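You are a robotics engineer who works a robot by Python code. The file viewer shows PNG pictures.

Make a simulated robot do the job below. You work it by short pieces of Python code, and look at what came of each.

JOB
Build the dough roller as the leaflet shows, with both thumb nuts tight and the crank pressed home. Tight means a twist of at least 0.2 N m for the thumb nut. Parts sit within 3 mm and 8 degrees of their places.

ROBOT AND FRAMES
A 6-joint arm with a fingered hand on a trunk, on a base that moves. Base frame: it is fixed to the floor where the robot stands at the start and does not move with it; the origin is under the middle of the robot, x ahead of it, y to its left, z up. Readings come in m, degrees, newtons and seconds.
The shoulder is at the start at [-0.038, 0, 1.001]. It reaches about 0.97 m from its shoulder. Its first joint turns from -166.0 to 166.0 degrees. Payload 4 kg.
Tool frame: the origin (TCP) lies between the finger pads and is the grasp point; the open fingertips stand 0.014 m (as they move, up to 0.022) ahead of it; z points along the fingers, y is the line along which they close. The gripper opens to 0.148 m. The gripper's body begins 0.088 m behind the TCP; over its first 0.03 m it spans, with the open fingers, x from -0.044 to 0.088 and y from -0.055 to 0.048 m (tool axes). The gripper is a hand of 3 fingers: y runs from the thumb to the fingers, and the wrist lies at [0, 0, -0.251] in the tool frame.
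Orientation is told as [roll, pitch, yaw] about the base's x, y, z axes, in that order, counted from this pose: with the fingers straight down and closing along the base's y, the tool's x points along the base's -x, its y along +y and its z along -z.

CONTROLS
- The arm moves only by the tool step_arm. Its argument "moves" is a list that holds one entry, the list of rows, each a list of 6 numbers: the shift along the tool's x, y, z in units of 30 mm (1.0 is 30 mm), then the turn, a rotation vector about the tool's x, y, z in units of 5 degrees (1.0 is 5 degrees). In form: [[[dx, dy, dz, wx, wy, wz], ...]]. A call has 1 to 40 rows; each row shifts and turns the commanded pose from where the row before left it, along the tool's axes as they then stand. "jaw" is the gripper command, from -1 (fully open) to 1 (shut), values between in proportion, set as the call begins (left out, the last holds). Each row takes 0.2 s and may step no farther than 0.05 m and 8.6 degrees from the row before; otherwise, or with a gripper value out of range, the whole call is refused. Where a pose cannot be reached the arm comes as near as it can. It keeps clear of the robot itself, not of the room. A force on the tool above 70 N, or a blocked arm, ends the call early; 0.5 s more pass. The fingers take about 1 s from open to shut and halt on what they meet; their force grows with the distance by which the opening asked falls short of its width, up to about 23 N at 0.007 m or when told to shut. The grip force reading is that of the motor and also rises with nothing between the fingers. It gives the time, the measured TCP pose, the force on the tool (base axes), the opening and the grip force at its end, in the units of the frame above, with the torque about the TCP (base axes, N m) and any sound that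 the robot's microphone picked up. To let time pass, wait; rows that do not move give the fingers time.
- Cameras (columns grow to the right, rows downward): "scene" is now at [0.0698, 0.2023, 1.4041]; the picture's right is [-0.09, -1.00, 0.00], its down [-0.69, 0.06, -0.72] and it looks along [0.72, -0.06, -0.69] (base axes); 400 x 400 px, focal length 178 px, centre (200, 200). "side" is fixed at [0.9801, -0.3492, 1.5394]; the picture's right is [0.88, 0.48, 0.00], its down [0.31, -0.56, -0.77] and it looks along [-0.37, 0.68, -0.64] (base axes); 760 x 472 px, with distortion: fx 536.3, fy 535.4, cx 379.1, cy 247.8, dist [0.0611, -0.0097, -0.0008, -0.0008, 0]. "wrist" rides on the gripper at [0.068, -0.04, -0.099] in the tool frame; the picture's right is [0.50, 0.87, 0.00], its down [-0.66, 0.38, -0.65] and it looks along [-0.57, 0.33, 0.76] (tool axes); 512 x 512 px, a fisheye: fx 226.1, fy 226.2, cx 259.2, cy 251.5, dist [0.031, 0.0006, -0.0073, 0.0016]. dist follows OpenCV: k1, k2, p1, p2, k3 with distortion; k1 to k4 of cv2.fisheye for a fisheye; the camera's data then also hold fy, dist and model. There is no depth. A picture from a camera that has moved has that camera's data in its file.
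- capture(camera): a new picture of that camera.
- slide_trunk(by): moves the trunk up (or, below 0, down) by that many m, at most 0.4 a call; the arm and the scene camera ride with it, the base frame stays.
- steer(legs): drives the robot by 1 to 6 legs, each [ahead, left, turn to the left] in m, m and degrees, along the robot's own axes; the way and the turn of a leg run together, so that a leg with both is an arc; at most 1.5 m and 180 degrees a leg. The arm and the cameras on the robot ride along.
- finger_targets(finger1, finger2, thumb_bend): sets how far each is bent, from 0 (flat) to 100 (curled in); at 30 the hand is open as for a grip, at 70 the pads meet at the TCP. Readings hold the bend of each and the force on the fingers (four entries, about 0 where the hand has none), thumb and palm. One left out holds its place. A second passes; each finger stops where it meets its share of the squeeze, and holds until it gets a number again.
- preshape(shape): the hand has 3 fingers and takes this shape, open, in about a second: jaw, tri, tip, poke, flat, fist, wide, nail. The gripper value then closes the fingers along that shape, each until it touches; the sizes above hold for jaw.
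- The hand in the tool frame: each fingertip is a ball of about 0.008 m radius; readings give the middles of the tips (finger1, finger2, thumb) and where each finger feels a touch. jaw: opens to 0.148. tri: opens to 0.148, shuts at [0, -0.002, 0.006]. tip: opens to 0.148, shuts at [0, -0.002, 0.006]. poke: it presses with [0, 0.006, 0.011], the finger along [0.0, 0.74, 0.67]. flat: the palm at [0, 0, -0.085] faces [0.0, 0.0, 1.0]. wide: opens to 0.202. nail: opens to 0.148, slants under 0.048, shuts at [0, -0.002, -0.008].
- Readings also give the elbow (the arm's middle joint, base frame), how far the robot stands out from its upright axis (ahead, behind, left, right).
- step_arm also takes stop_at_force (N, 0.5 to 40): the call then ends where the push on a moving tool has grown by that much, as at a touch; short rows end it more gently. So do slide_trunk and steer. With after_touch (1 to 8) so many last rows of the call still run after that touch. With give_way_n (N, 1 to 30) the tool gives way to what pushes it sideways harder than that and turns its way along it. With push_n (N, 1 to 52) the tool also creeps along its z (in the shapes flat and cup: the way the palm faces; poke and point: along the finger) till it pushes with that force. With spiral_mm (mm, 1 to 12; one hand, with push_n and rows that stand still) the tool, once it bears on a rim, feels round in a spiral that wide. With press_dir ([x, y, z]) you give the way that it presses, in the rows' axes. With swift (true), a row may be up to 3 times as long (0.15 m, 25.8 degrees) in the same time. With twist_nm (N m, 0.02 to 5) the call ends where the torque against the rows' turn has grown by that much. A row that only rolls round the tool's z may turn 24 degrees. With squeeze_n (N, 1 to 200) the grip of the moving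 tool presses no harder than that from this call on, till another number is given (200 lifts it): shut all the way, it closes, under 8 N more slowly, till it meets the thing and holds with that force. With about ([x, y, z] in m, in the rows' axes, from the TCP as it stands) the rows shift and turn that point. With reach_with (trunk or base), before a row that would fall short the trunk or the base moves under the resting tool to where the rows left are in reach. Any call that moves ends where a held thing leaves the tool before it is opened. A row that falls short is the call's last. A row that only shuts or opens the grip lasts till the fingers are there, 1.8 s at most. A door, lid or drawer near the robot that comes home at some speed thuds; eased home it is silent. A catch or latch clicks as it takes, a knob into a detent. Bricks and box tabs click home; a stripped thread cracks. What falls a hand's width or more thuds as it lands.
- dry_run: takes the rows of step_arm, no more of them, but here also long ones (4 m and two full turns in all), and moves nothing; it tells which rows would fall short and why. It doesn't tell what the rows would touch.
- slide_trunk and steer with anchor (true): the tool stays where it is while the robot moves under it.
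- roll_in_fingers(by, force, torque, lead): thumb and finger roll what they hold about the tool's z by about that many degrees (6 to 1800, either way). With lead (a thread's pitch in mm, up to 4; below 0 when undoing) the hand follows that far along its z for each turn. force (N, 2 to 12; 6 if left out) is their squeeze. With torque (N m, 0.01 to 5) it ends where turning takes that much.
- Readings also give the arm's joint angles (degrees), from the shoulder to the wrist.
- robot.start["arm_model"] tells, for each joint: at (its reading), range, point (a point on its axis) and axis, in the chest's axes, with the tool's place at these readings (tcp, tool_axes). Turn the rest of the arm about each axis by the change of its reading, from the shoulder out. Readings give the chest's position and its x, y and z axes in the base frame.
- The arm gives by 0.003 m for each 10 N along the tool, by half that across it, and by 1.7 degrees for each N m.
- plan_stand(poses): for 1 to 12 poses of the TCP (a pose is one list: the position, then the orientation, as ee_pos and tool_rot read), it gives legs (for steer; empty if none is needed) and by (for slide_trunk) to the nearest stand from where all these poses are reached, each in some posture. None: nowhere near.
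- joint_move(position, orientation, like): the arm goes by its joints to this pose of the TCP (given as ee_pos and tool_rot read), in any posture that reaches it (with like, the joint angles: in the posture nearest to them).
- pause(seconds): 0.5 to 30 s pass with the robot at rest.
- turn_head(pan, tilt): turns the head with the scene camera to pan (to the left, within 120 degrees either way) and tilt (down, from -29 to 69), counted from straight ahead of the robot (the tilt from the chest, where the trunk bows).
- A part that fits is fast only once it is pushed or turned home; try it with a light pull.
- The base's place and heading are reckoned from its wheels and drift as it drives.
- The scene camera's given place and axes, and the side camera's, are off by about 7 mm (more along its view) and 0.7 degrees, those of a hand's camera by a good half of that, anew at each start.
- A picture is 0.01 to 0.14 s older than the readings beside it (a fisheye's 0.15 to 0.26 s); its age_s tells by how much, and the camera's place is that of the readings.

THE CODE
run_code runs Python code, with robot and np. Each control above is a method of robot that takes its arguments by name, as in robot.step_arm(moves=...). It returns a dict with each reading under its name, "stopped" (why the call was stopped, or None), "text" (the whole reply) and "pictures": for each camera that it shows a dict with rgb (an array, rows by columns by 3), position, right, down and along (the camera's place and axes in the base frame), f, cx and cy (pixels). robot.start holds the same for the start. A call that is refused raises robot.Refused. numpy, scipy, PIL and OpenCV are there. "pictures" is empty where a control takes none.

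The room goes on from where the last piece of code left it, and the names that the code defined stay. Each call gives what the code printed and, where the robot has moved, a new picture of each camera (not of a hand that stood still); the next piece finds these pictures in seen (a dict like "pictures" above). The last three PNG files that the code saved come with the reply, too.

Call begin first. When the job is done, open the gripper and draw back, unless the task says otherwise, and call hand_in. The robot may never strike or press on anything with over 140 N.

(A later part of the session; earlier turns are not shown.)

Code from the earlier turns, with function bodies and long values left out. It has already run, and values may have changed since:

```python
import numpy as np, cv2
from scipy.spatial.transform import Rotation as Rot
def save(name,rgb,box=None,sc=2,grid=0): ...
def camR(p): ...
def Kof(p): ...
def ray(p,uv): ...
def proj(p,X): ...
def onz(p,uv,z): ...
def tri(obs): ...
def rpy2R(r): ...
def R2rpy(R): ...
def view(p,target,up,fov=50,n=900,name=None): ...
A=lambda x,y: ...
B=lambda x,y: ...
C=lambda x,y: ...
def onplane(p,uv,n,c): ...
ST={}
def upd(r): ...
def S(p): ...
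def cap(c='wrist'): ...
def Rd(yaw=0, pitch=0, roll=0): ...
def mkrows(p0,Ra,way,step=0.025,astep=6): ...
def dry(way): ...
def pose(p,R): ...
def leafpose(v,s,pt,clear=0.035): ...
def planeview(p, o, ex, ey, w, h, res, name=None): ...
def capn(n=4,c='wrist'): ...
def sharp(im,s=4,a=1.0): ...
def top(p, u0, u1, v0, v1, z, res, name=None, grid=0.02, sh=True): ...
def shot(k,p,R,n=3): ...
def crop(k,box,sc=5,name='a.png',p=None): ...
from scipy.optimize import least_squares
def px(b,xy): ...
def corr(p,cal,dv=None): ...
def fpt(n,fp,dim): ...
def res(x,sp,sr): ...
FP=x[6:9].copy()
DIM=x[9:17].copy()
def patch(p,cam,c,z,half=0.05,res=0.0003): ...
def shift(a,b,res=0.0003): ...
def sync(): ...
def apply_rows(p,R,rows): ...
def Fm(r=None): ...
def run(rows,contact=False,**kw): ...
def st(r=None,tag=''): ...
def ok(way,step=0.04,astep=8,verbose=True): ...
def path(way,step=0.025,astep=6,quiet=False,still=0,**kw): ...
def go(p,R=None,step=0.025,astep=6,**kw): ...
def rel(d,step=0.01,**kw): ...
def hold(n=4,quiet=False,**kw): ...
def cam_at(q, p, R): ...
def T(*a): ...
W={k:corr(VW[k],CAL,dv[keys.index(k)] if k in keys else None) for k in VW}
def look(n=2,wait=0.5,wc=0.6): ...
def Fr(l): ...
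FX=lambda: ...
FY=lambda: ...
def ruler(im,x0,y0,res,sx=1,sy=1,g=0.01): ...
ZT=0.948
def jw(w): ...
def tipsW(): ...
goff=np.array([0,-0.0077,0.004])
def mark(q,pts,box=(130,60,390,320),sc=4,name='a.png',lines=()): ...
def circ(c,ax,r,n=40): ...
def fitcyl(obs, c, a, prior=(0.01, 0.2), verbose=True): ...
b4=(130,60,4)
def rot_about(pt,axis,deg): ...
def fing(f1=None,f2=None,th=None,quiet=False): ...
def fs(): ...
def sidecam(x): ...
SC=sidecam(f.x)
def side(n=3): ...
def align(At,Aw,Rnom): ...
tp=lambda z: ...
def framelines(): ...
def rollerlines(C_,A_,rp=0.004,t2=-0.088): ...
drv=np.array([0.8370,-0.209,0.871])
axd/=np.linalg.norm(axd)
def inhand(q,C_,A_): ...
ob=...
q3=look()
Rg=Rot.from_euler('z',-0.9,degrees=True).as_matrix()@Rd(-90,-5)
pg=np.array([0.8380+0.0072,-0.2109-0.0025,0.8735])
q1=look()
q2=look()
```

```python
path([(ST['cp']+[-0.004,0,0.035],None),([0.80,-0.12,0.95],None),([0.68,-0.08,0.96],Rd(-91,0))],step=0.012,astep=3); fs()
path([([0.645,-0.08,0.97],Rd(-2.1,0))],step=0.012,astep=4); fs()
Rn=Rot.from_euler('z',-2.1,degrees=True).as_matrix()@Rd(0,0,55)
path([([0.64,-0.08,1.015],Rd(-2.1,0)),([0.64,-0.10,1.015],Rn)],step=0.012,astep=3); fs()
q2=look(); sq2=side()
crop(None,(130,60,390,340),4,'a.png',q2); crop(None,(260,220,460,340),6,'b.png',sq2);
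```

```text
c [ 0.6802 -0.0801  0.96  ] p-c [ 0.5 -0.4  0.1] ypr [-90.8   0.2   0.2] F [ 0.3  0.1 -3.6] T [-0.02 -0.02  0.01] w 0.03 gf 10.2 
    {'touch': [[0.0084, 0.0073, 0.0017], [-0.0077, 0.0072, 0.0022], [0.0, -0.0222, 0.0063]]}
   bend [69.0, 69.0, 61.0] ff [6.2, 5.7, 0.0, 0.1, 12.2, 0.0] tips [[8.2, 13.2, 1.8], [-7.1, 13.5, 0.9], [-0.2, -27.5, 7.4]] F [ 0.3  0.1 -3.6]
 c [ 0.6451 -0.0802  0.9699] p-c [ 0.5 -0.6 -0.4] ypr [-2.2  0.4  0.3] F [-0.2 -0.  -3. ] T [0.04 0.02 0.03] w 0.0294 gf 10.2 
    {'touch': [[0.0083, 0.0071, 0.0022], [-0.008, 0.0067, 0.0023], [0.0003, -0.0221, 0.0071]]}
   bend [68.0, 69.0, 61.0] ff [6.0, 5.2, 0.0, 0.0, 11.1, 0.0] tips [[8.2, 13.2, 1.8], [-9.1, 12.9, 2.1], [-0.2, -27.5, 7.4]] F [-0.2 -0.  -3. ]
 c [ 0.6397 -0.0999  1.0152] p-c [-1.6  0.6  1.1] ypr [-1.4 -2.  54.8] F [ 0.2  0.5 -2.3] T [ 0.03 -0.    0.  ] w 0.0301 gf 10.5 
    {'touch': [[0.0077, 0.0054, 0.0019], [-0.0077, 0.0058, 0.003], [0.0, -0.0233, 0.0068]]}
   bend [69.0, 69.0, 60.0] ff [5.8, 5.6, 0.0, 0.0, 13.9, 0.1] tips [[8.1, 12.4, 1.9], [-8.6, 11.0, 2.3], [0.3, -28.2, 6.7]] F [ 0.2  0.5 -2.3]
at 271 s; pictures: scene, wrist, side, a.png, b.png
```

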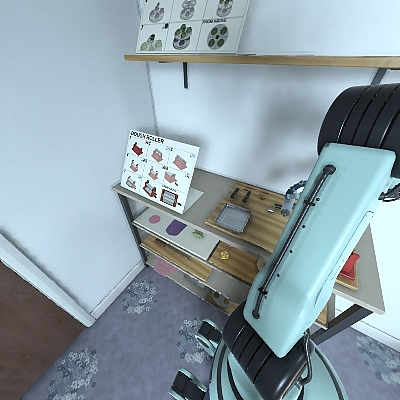

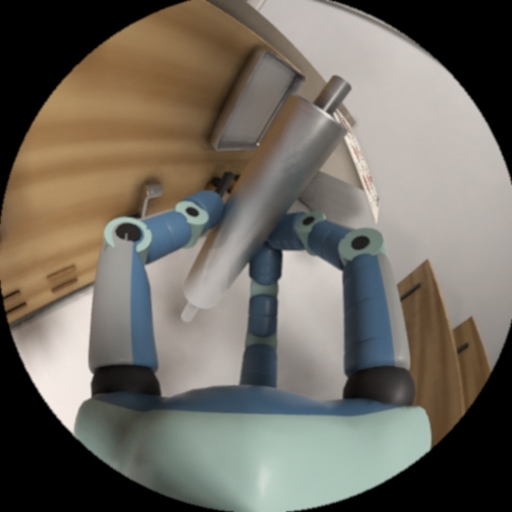

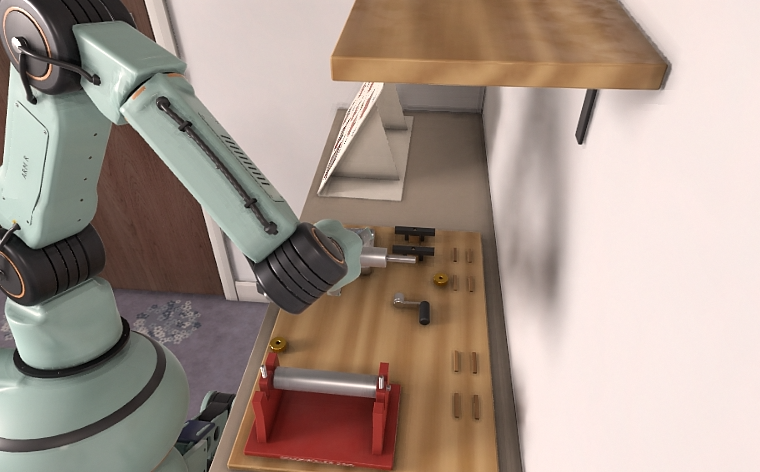

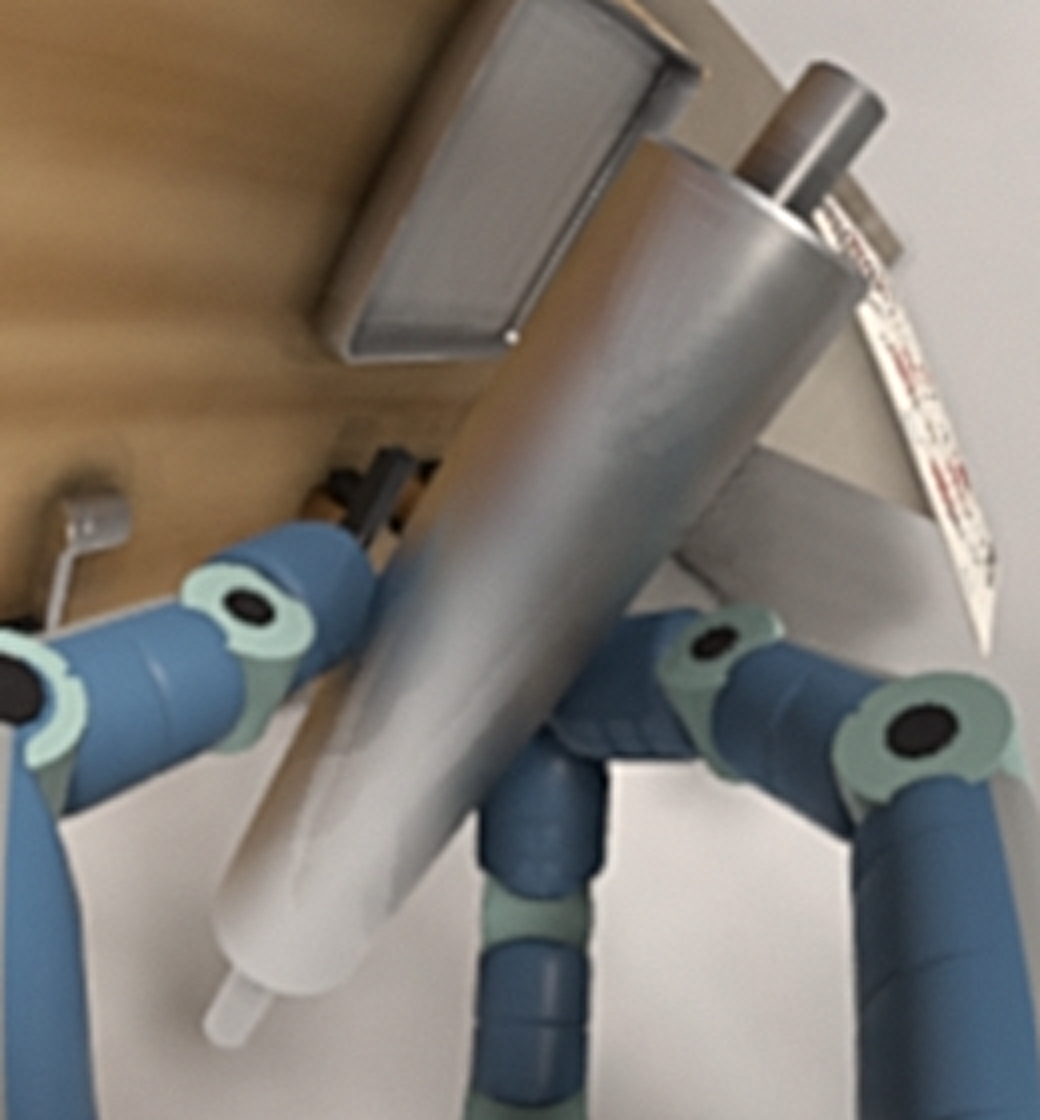

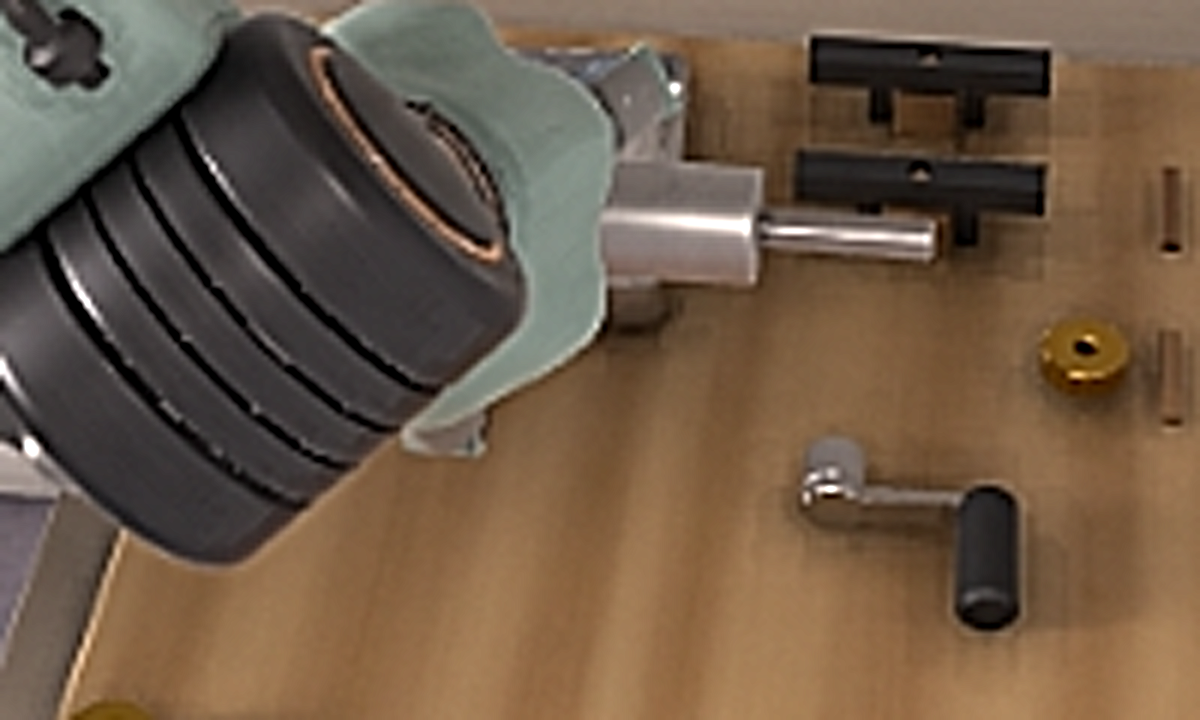

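```python
ob=[(q2,'sil',px(b4,t),0.015,0) for t in [(642,138),(520,335),(400,540),(300,725),(222,905),(866,290),(750,440),(660,562),(440,850),(470,812)]]
ob+=[(q2,'pt',px(b4,(851,88)),0,0.088),(q2,'rim',px(b4,(300,996)),0.015,-0.07),(q2,'rim',px(b4,(648,134)),0.015,0.07),(q2,'rim',px(b4,(866,283)),0.015,0.07),(q2,'rim',px(b4,(220,1047)),0.005,-0.1165)]
C_,A_=fitcyl(ob,ST['cp']+ST['cR']@goff,ST['cR'][:,0]); inhand(q2,C_,A_)
print(proj(SC,C_-A_*0.1165),px((260,220,6),(935,239)),proj(SC,C_-A_*0.07),px((260,220,6),(759,228)))
ob+=[(SC,'pt',px((260,220,6),(935,239)),0,-0.1165),(SC,'pt',px((260,220,6),(759,228)),0,-0.07)]
C_,A_=fitcyl(ob,C_,A_); Ct,At=inhand(q2,C_,A_)
Rp=align(At,-FX(),Rn)
tp=lambda z:Fr([0,-0.0165,z])-Rp@Ct
path([(tp(1.015)+[0,0.15,0],Rp),(tp(1.015),Rp)],step=0.012,astep=3,quiet=True); go(tp(0.961),Rp,step=0.005,stop_at_force=3)
q2=look(); sq2=side()
Ln_=framelines()+rollerlines(q2['tcp']+q2['Rt']@Ct,q2['Rt']@At,0.005,-0.1165)
mark(q2,[],(130,40,390,340),4,'a.png',Ln_); mark(sq2,[],(240,340,430,460),7,'b.png',Ln_)
```

```text
C [ 0.6376 -0.0995  1.0067] A [-0.9994  0.0351 -0.005 ] res [ 0.5 -0.2  0.5  1.3 -4.4  0.1 -0.9 -0.5 -2.8 -2.  -1.8 -1.7  2.2  0.9  0.   0.6] sd [0.0002 0.0004 0.0002 0.0058 0.0017]
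in hand [ 0.0022 -0.0073  0.0046] [ 1.     -0.007  -0.0001]
[416.5563 260.2864] [415.4167 259.4167] [385.8584 258.1633] [386.0833 257.5833]
C [ 0.6375 -0.0993  1.0067] A [-0.9994  0.0348 -0.0061] res [ 0.4 -0.1  0.7  1.7 -3.9  0.2 -0.9 -0.5 -3.  -2.2 -1.9 -1.9  2.4  0.8  0.3  0.3  2.2  1.4 -0.5  0.9] sd [0.0001 0.0004 0.0002 0.0057 0.0016]
in hand [ 0.0023 -0.0072  0.0047] [ 1.     -0.0082  0.0003]
 c [ 0.6384 -0.3039  0.9697] p-c [0.9 1.2 0.3] ypr [-1.6 -1.6 55.1] F [ 0.1 -0.6 -3.1] T [-0.02 -0.    0.02] w 0.0301 gf 9.9 
    {'touch': [[0.0077, 0.0059, 0.0016], [-0.0078, 0.0055, 0.0019], [0.0002, -0.0227, 0.0076]]}
at 278 s; pictures: scene, wrist, side, a.png, b.png
```

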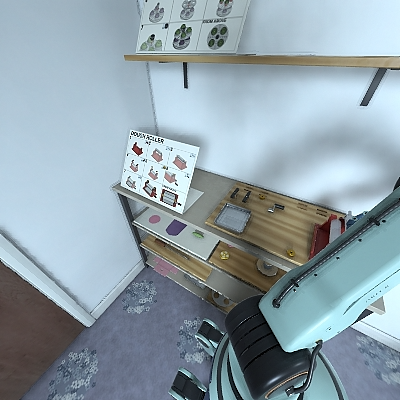

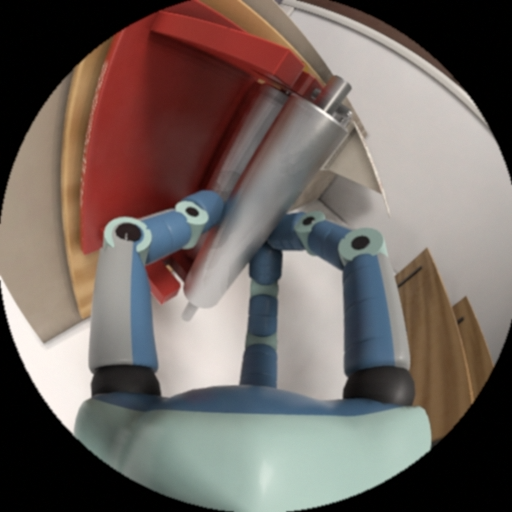

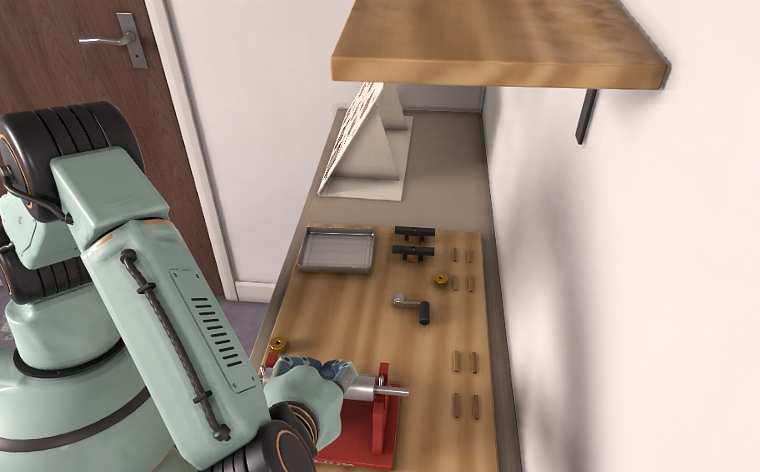

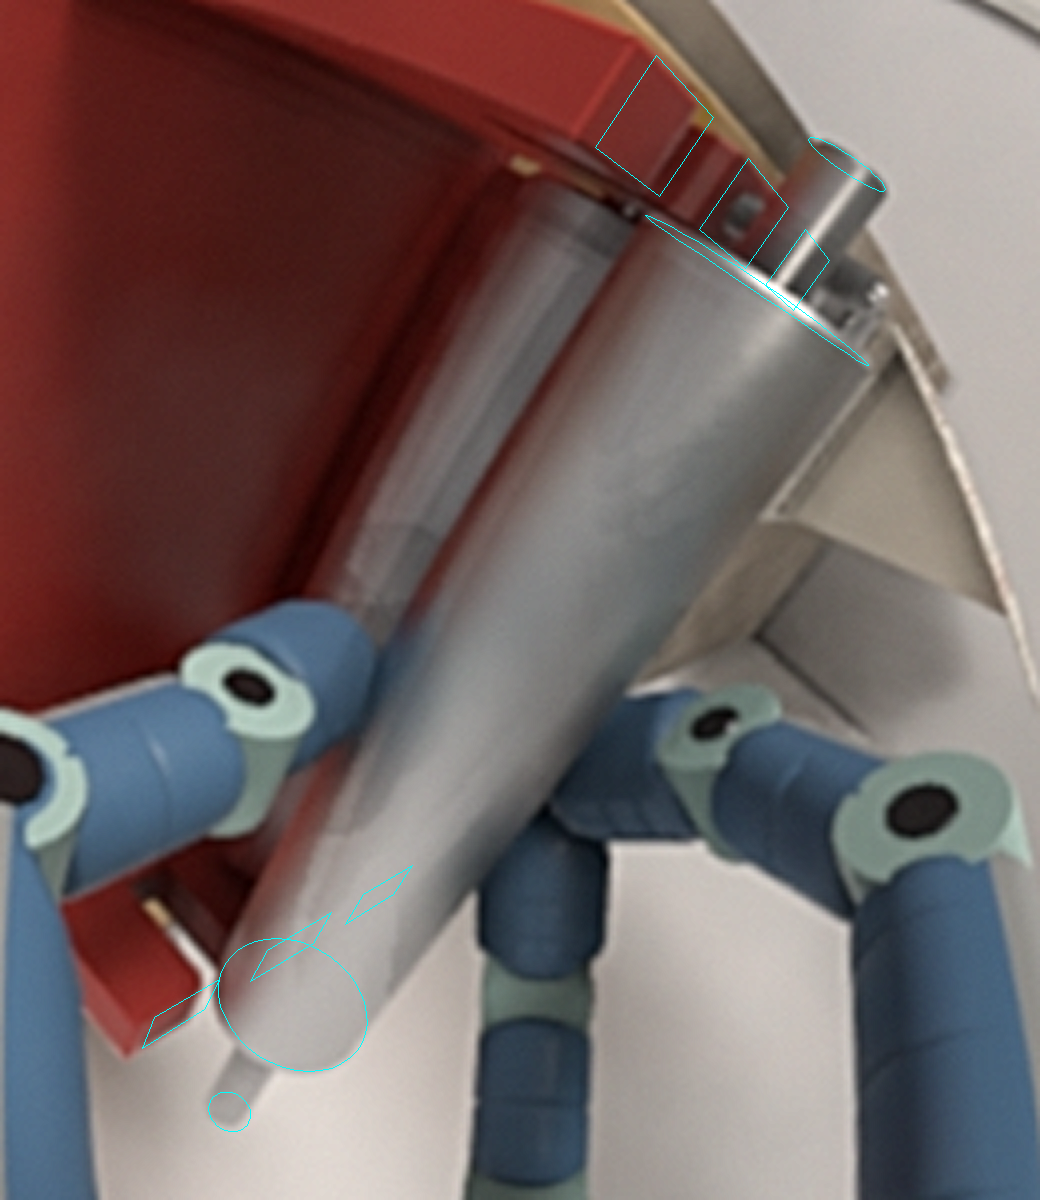

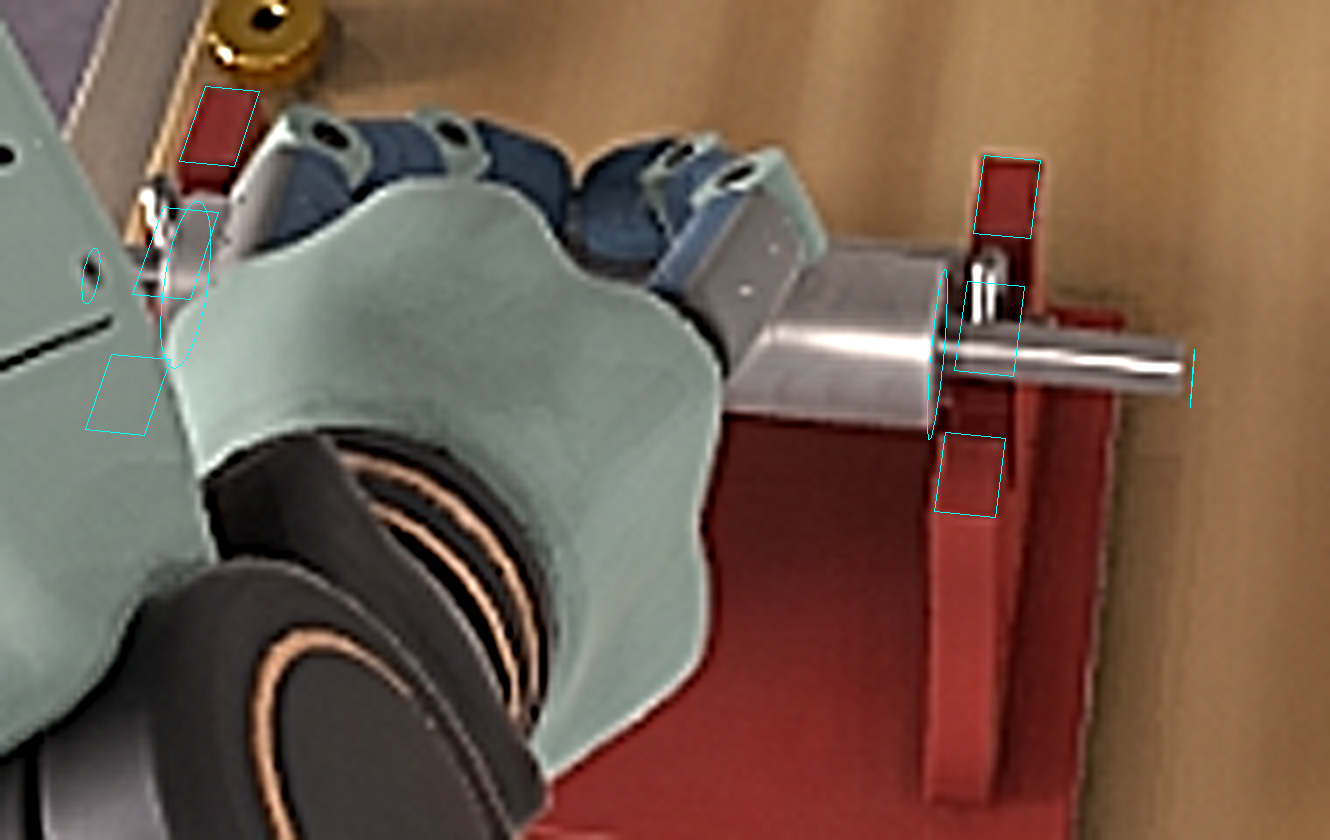

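```python
W['M']=q2
crop(None,(140,0,340,130),7,'a.png',q2); crop(None,(60,200,220,330),8,'b.png',q2);
```

```text
at 278 s; pictures: a.png, b.png
```

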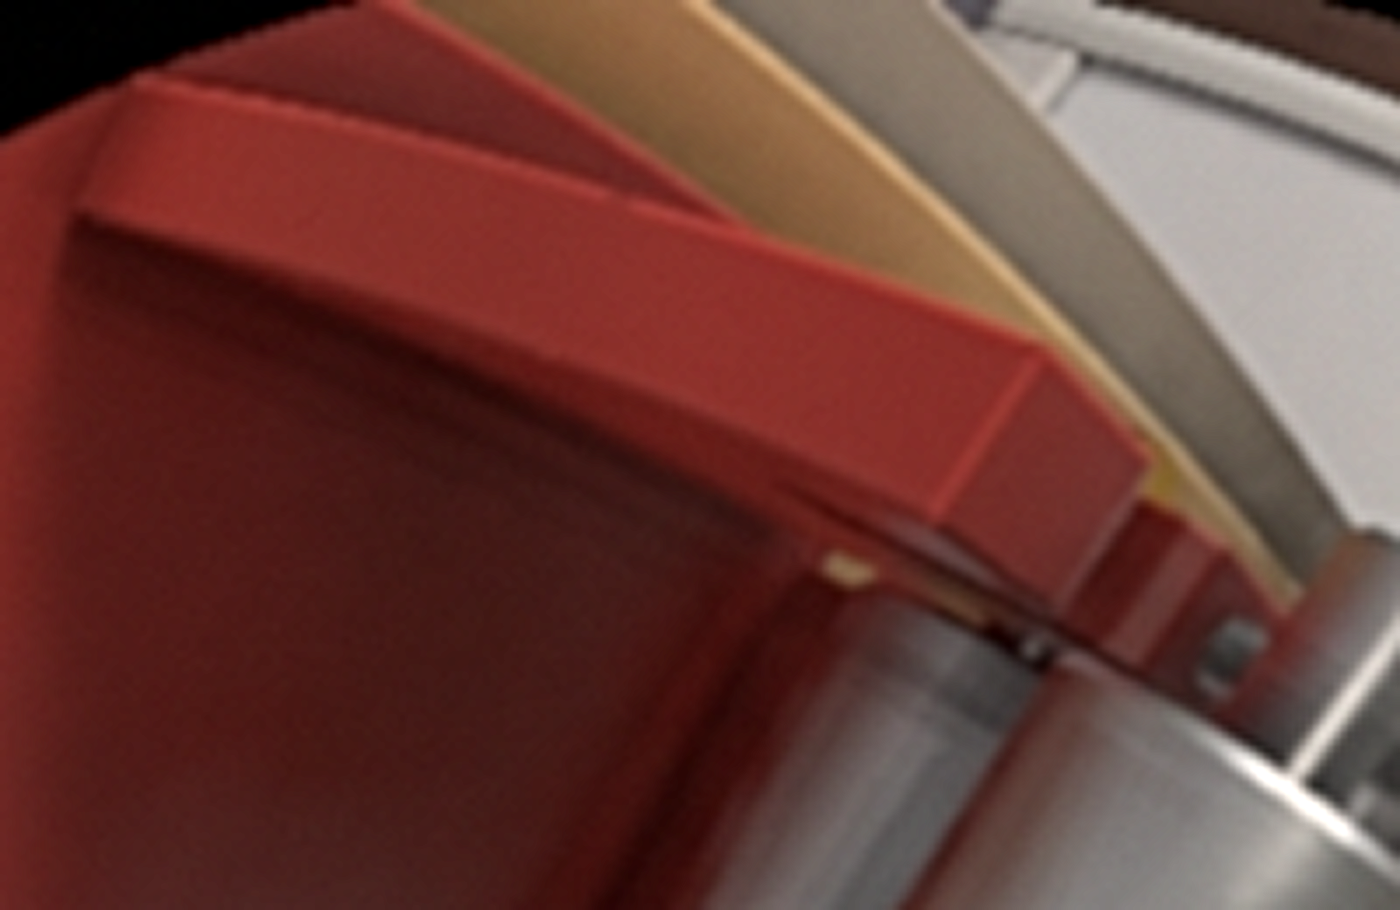

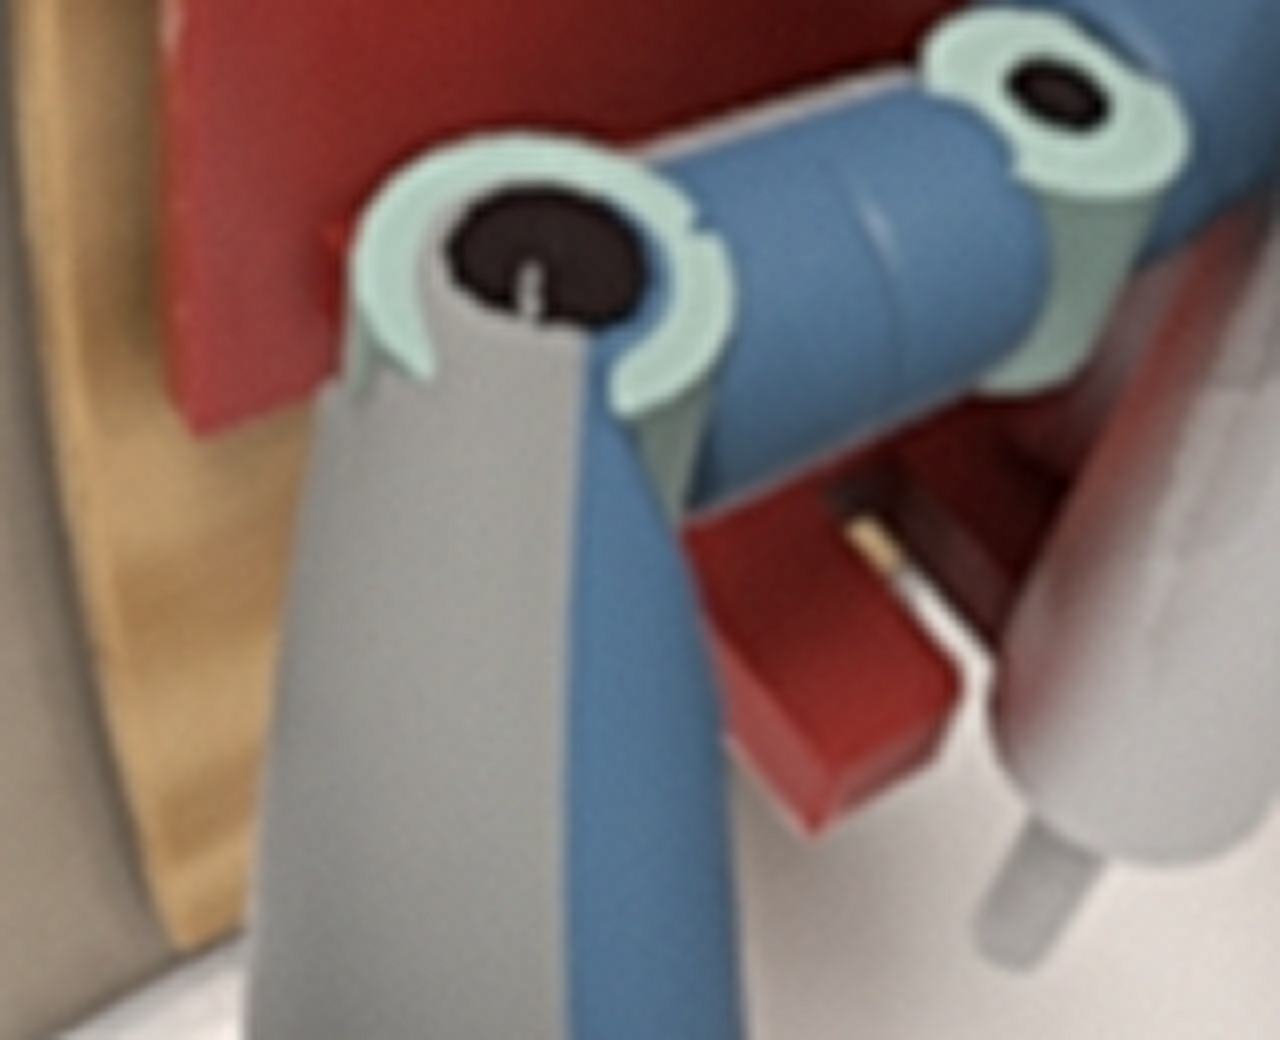

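```python
def movecam(q,x):
    o=dict(q); dR=Rot.from_rotvec(x[3:]).as_matrix()
    o['tcp']=q['tcp']+x[:3]; o['Rt']=dR@q['Rt']; o['position']=o['tcp']+dR@(q['position']-q['tcp']); o['right'],o['down'],o['along']=(dR@camR(q)).T; return o
def relocate(q,obs,sp=0.003,sr=0.004):
    f=least_squares(lambda x:np.r_[np.ravel([(proj(movecam(q,x),X)-uv)/0.5 for X,uv in obs]),x[:3]/sp,x[3:]/sr],np.zeros(6),x_scale=1e-3)
    print('shift mm',np.round(f.x[:3]*1000,1),'deg',np.round(np.degrees(f.x[3:]),2),'res',np.round(f.fun[:-6]*0.5,1).tolist(),'sd',np.round(np.sqrt(np.diag(np.linalg.inv(f.jac.T@f.jac)))[:3]*1000,1))
    return movecam(q,f.x),f.x
ba=(140,0,7);bb=(60,200,8)
obsM=[(fpt('i--',FP,DIM),px(ba,(935,520))),(fpt('o--',FP,DIM),px(ba,(1043,345))),(Fr([-0.0835,-0.0233,ZT]),px(ba,(1150,462))),(Fr([-0.0725,-0.0233,ZT]),px(ba,(1055,605))),
      (fpt('o+-',FP,DIM),px(bb,(812,838))),(fpt('i+-',FP,DIM),px(bb,(825,772))),(fpt('p+-',FP,DIM),px(bb,(198,438)))]
qM,xM=relocate(q2,obsM)
toF=lambda X:np.array([(X-Fr([0,0,0]))@FX(),(X-Fr([0,0,0]))@FY(),X[2]])
Cw=qM['tcp']+qM['Rt']@Ct; Aw=qM['Rt']@At
print(toF(Cw),toF(Cw+Aw*0.078),toF(Cw-Aw*0.078), 'cp',ST['cp'],'tcp',q2['tcp'],'pm',q2['pm'])
```

```text
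shift mm [-0.1  4.1  0.2] deg [-0.04  0.02  0.  ] res [-0.4, -0.5, 0.1, 0.4, 0.2, 0.1, -0.1, 0.2, -0.1, -0.2, 1.0, 0.4, -0.6, -0.5] sd [0.1 0.3 0.2]
[-0.0001 -0.0114  0.9609] [-0.0781 -0.0115  0.9609] [ 0.0779 -0.0114  0.9609] cp [ 0.6384 -0.3039  0.9697] tcp [ 0.6384 -0.3031  0.9693] pm [ 0.6383 -0.302   0.9687]
at 278 s; pictures: none, as the robot has not moved
```

```python
dv_=-FY()*0.004
go(tp(0.9555)+dv_,Rp,step=0.002,stop_at_force=2.5)
q2=look(); sq2=side(); W['N']=q2
qq=movecam(q2,xM)
Ln_=framelines()+rollerlines(qq['tcp']+qq['Rt']@Ct,qq['Rt']@At,0.005,-0.1165)
print(toF(qq['tcp']+qq['Rt']@Ct))
mark(qq,[],(130,30,390,340),4,'a.png',Ln_); mark(sq2,[],(330,350,430,440),11,'b.png',Ln_)
```

```text
c [ 0.638  -0.308   0.9639] p-c [-0.4  0.7 -1.1] ypr [-1.6 -1.7 55.1] F [-0.3  0.3 -2.6] T [ 0.    0.   -0.01] w 0.0301 gf 9.4 
    {'touch': [[0.008, 0.0065, 0.0021], [-0.0082, 0.0056, 0.0019], [-0.0006, -0.0231, 0.0069]]}
[-0.0003 -0.0156  0.9557]
at 280 s; pictures: scene, wrist, side, a.png, b.png
```

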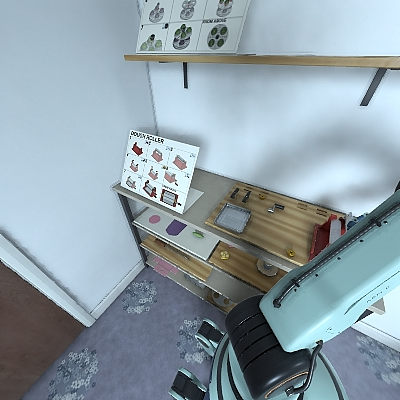

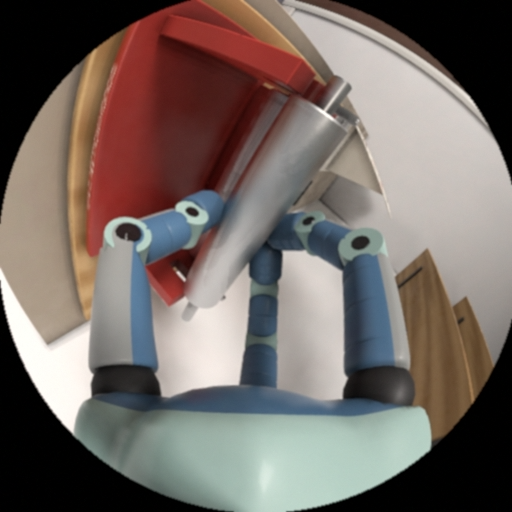

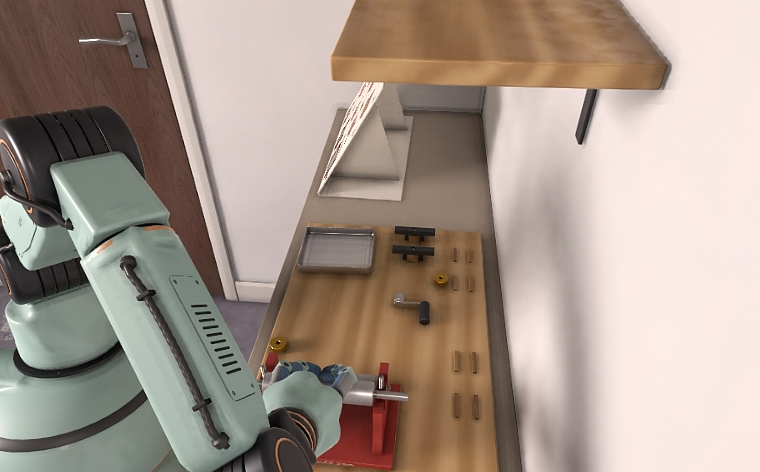

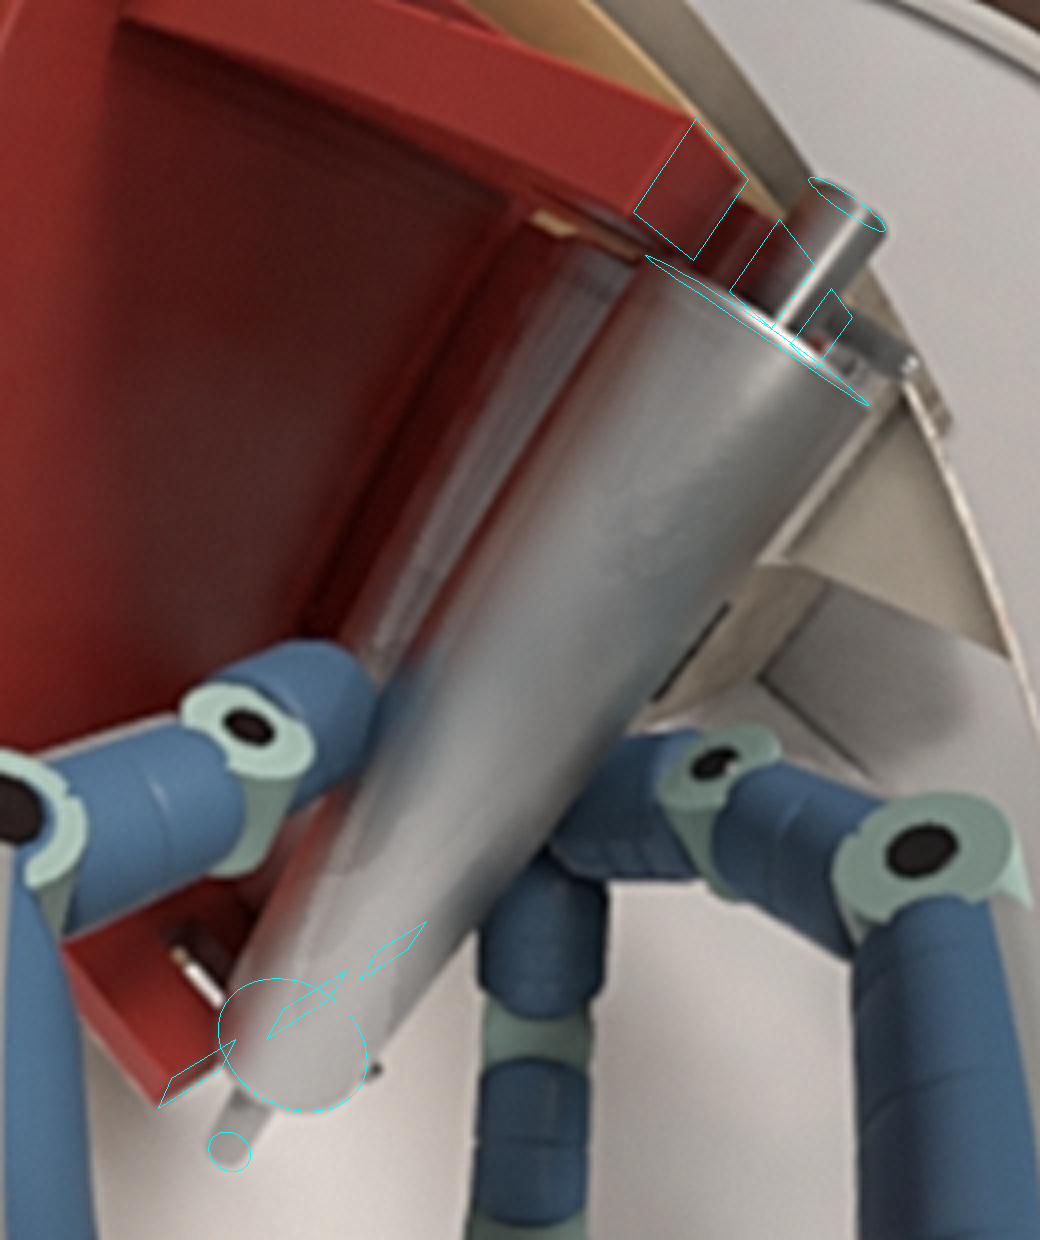

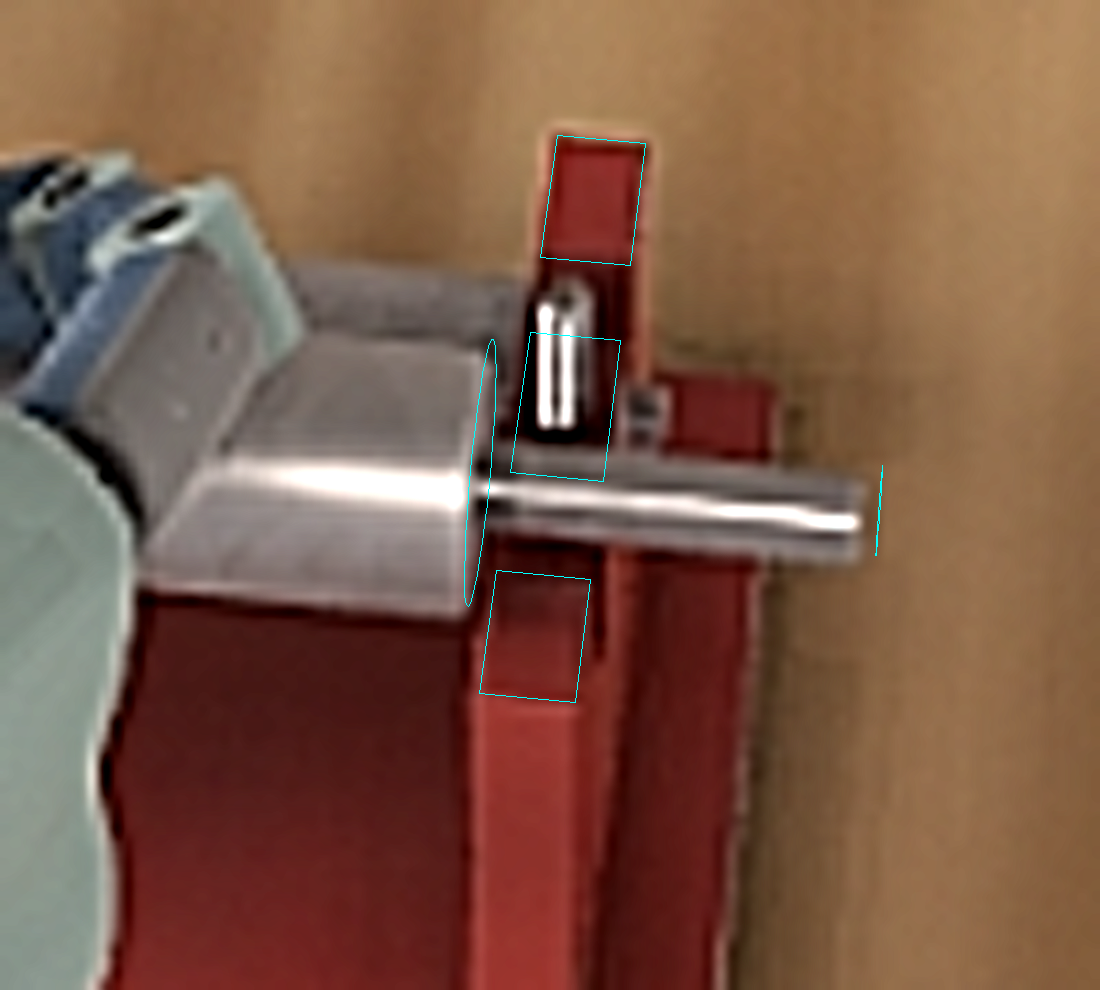

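```python
dv_=-FY()*0.0043
r=go(tp(0.940)+dv_,Rp,step=0.0015,stop_at_force=3,contact=True); hold(4)
if not r['stopped']:
    r=go(tp(0.924)+dv_,Rp,step=0.0015,stop_at_force=3,contact=True); hold(4)
print('roller',toF(ST['p']+ST['R']@Ct+xM[:3])); fs()
q2=look(); sq2=side()
Ln_=framelines()+rollerlines(Fr([0,-0.0165,0.927]),-FX(),0.005,-0.115)
mark(movecam(q2,xM),[],(130,30,390,340),4,'a.png',Ln_); mark(sq2,[],(330,350,430,440),11,'b.png',Ln_)
```

```text
c [ 0.6384 -0.3058  0.9528] p-c [0. 0. 0.] ypr [-1.7 -1.6 55.1] F [ 0.5  2.8 -2. ] T [0.03 0.04 0.01] w 0.0301 gf 9.7 STOP stopped in row 9: the force on the tool changed by as much as was aske
    {'touch': [[0.0081, 0.0071, 0.0022], [-0.0082, 0.0066, 0.0028], [0.0002, -0.0229, 0.0068]]}
hold c [ 0.6384 -0.3058  0.9528] p-c [-0.1  0.   0. ] ypr [-1.7 -1.6 55.1] F [ 0.5  2.8 -1.8] T [0.01 0.01 0.02] w 0.0301 gf 9.7 
    {'touch': [[0.0087, 0.0066, 0.0021], [-0.0084, 0.0061, 0.0031], [0.0002, -0.0233, 0.0074]]}
roller [-0.0001 -0.014   0.9444]
   bend [69.0, 69.0, 61.0] ff [6.4, 6.1, 0.1, 0.0, 12.6, 0.1] tips [[7.5, 11.9, 0.5], [-8.6, 11.0, 2.3], [0.3, -28.2, 6.7]] F [ 0.5  2.8 -1.8]
at 284 s; pictures: scene, wrist, side, a.png, b.png
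```

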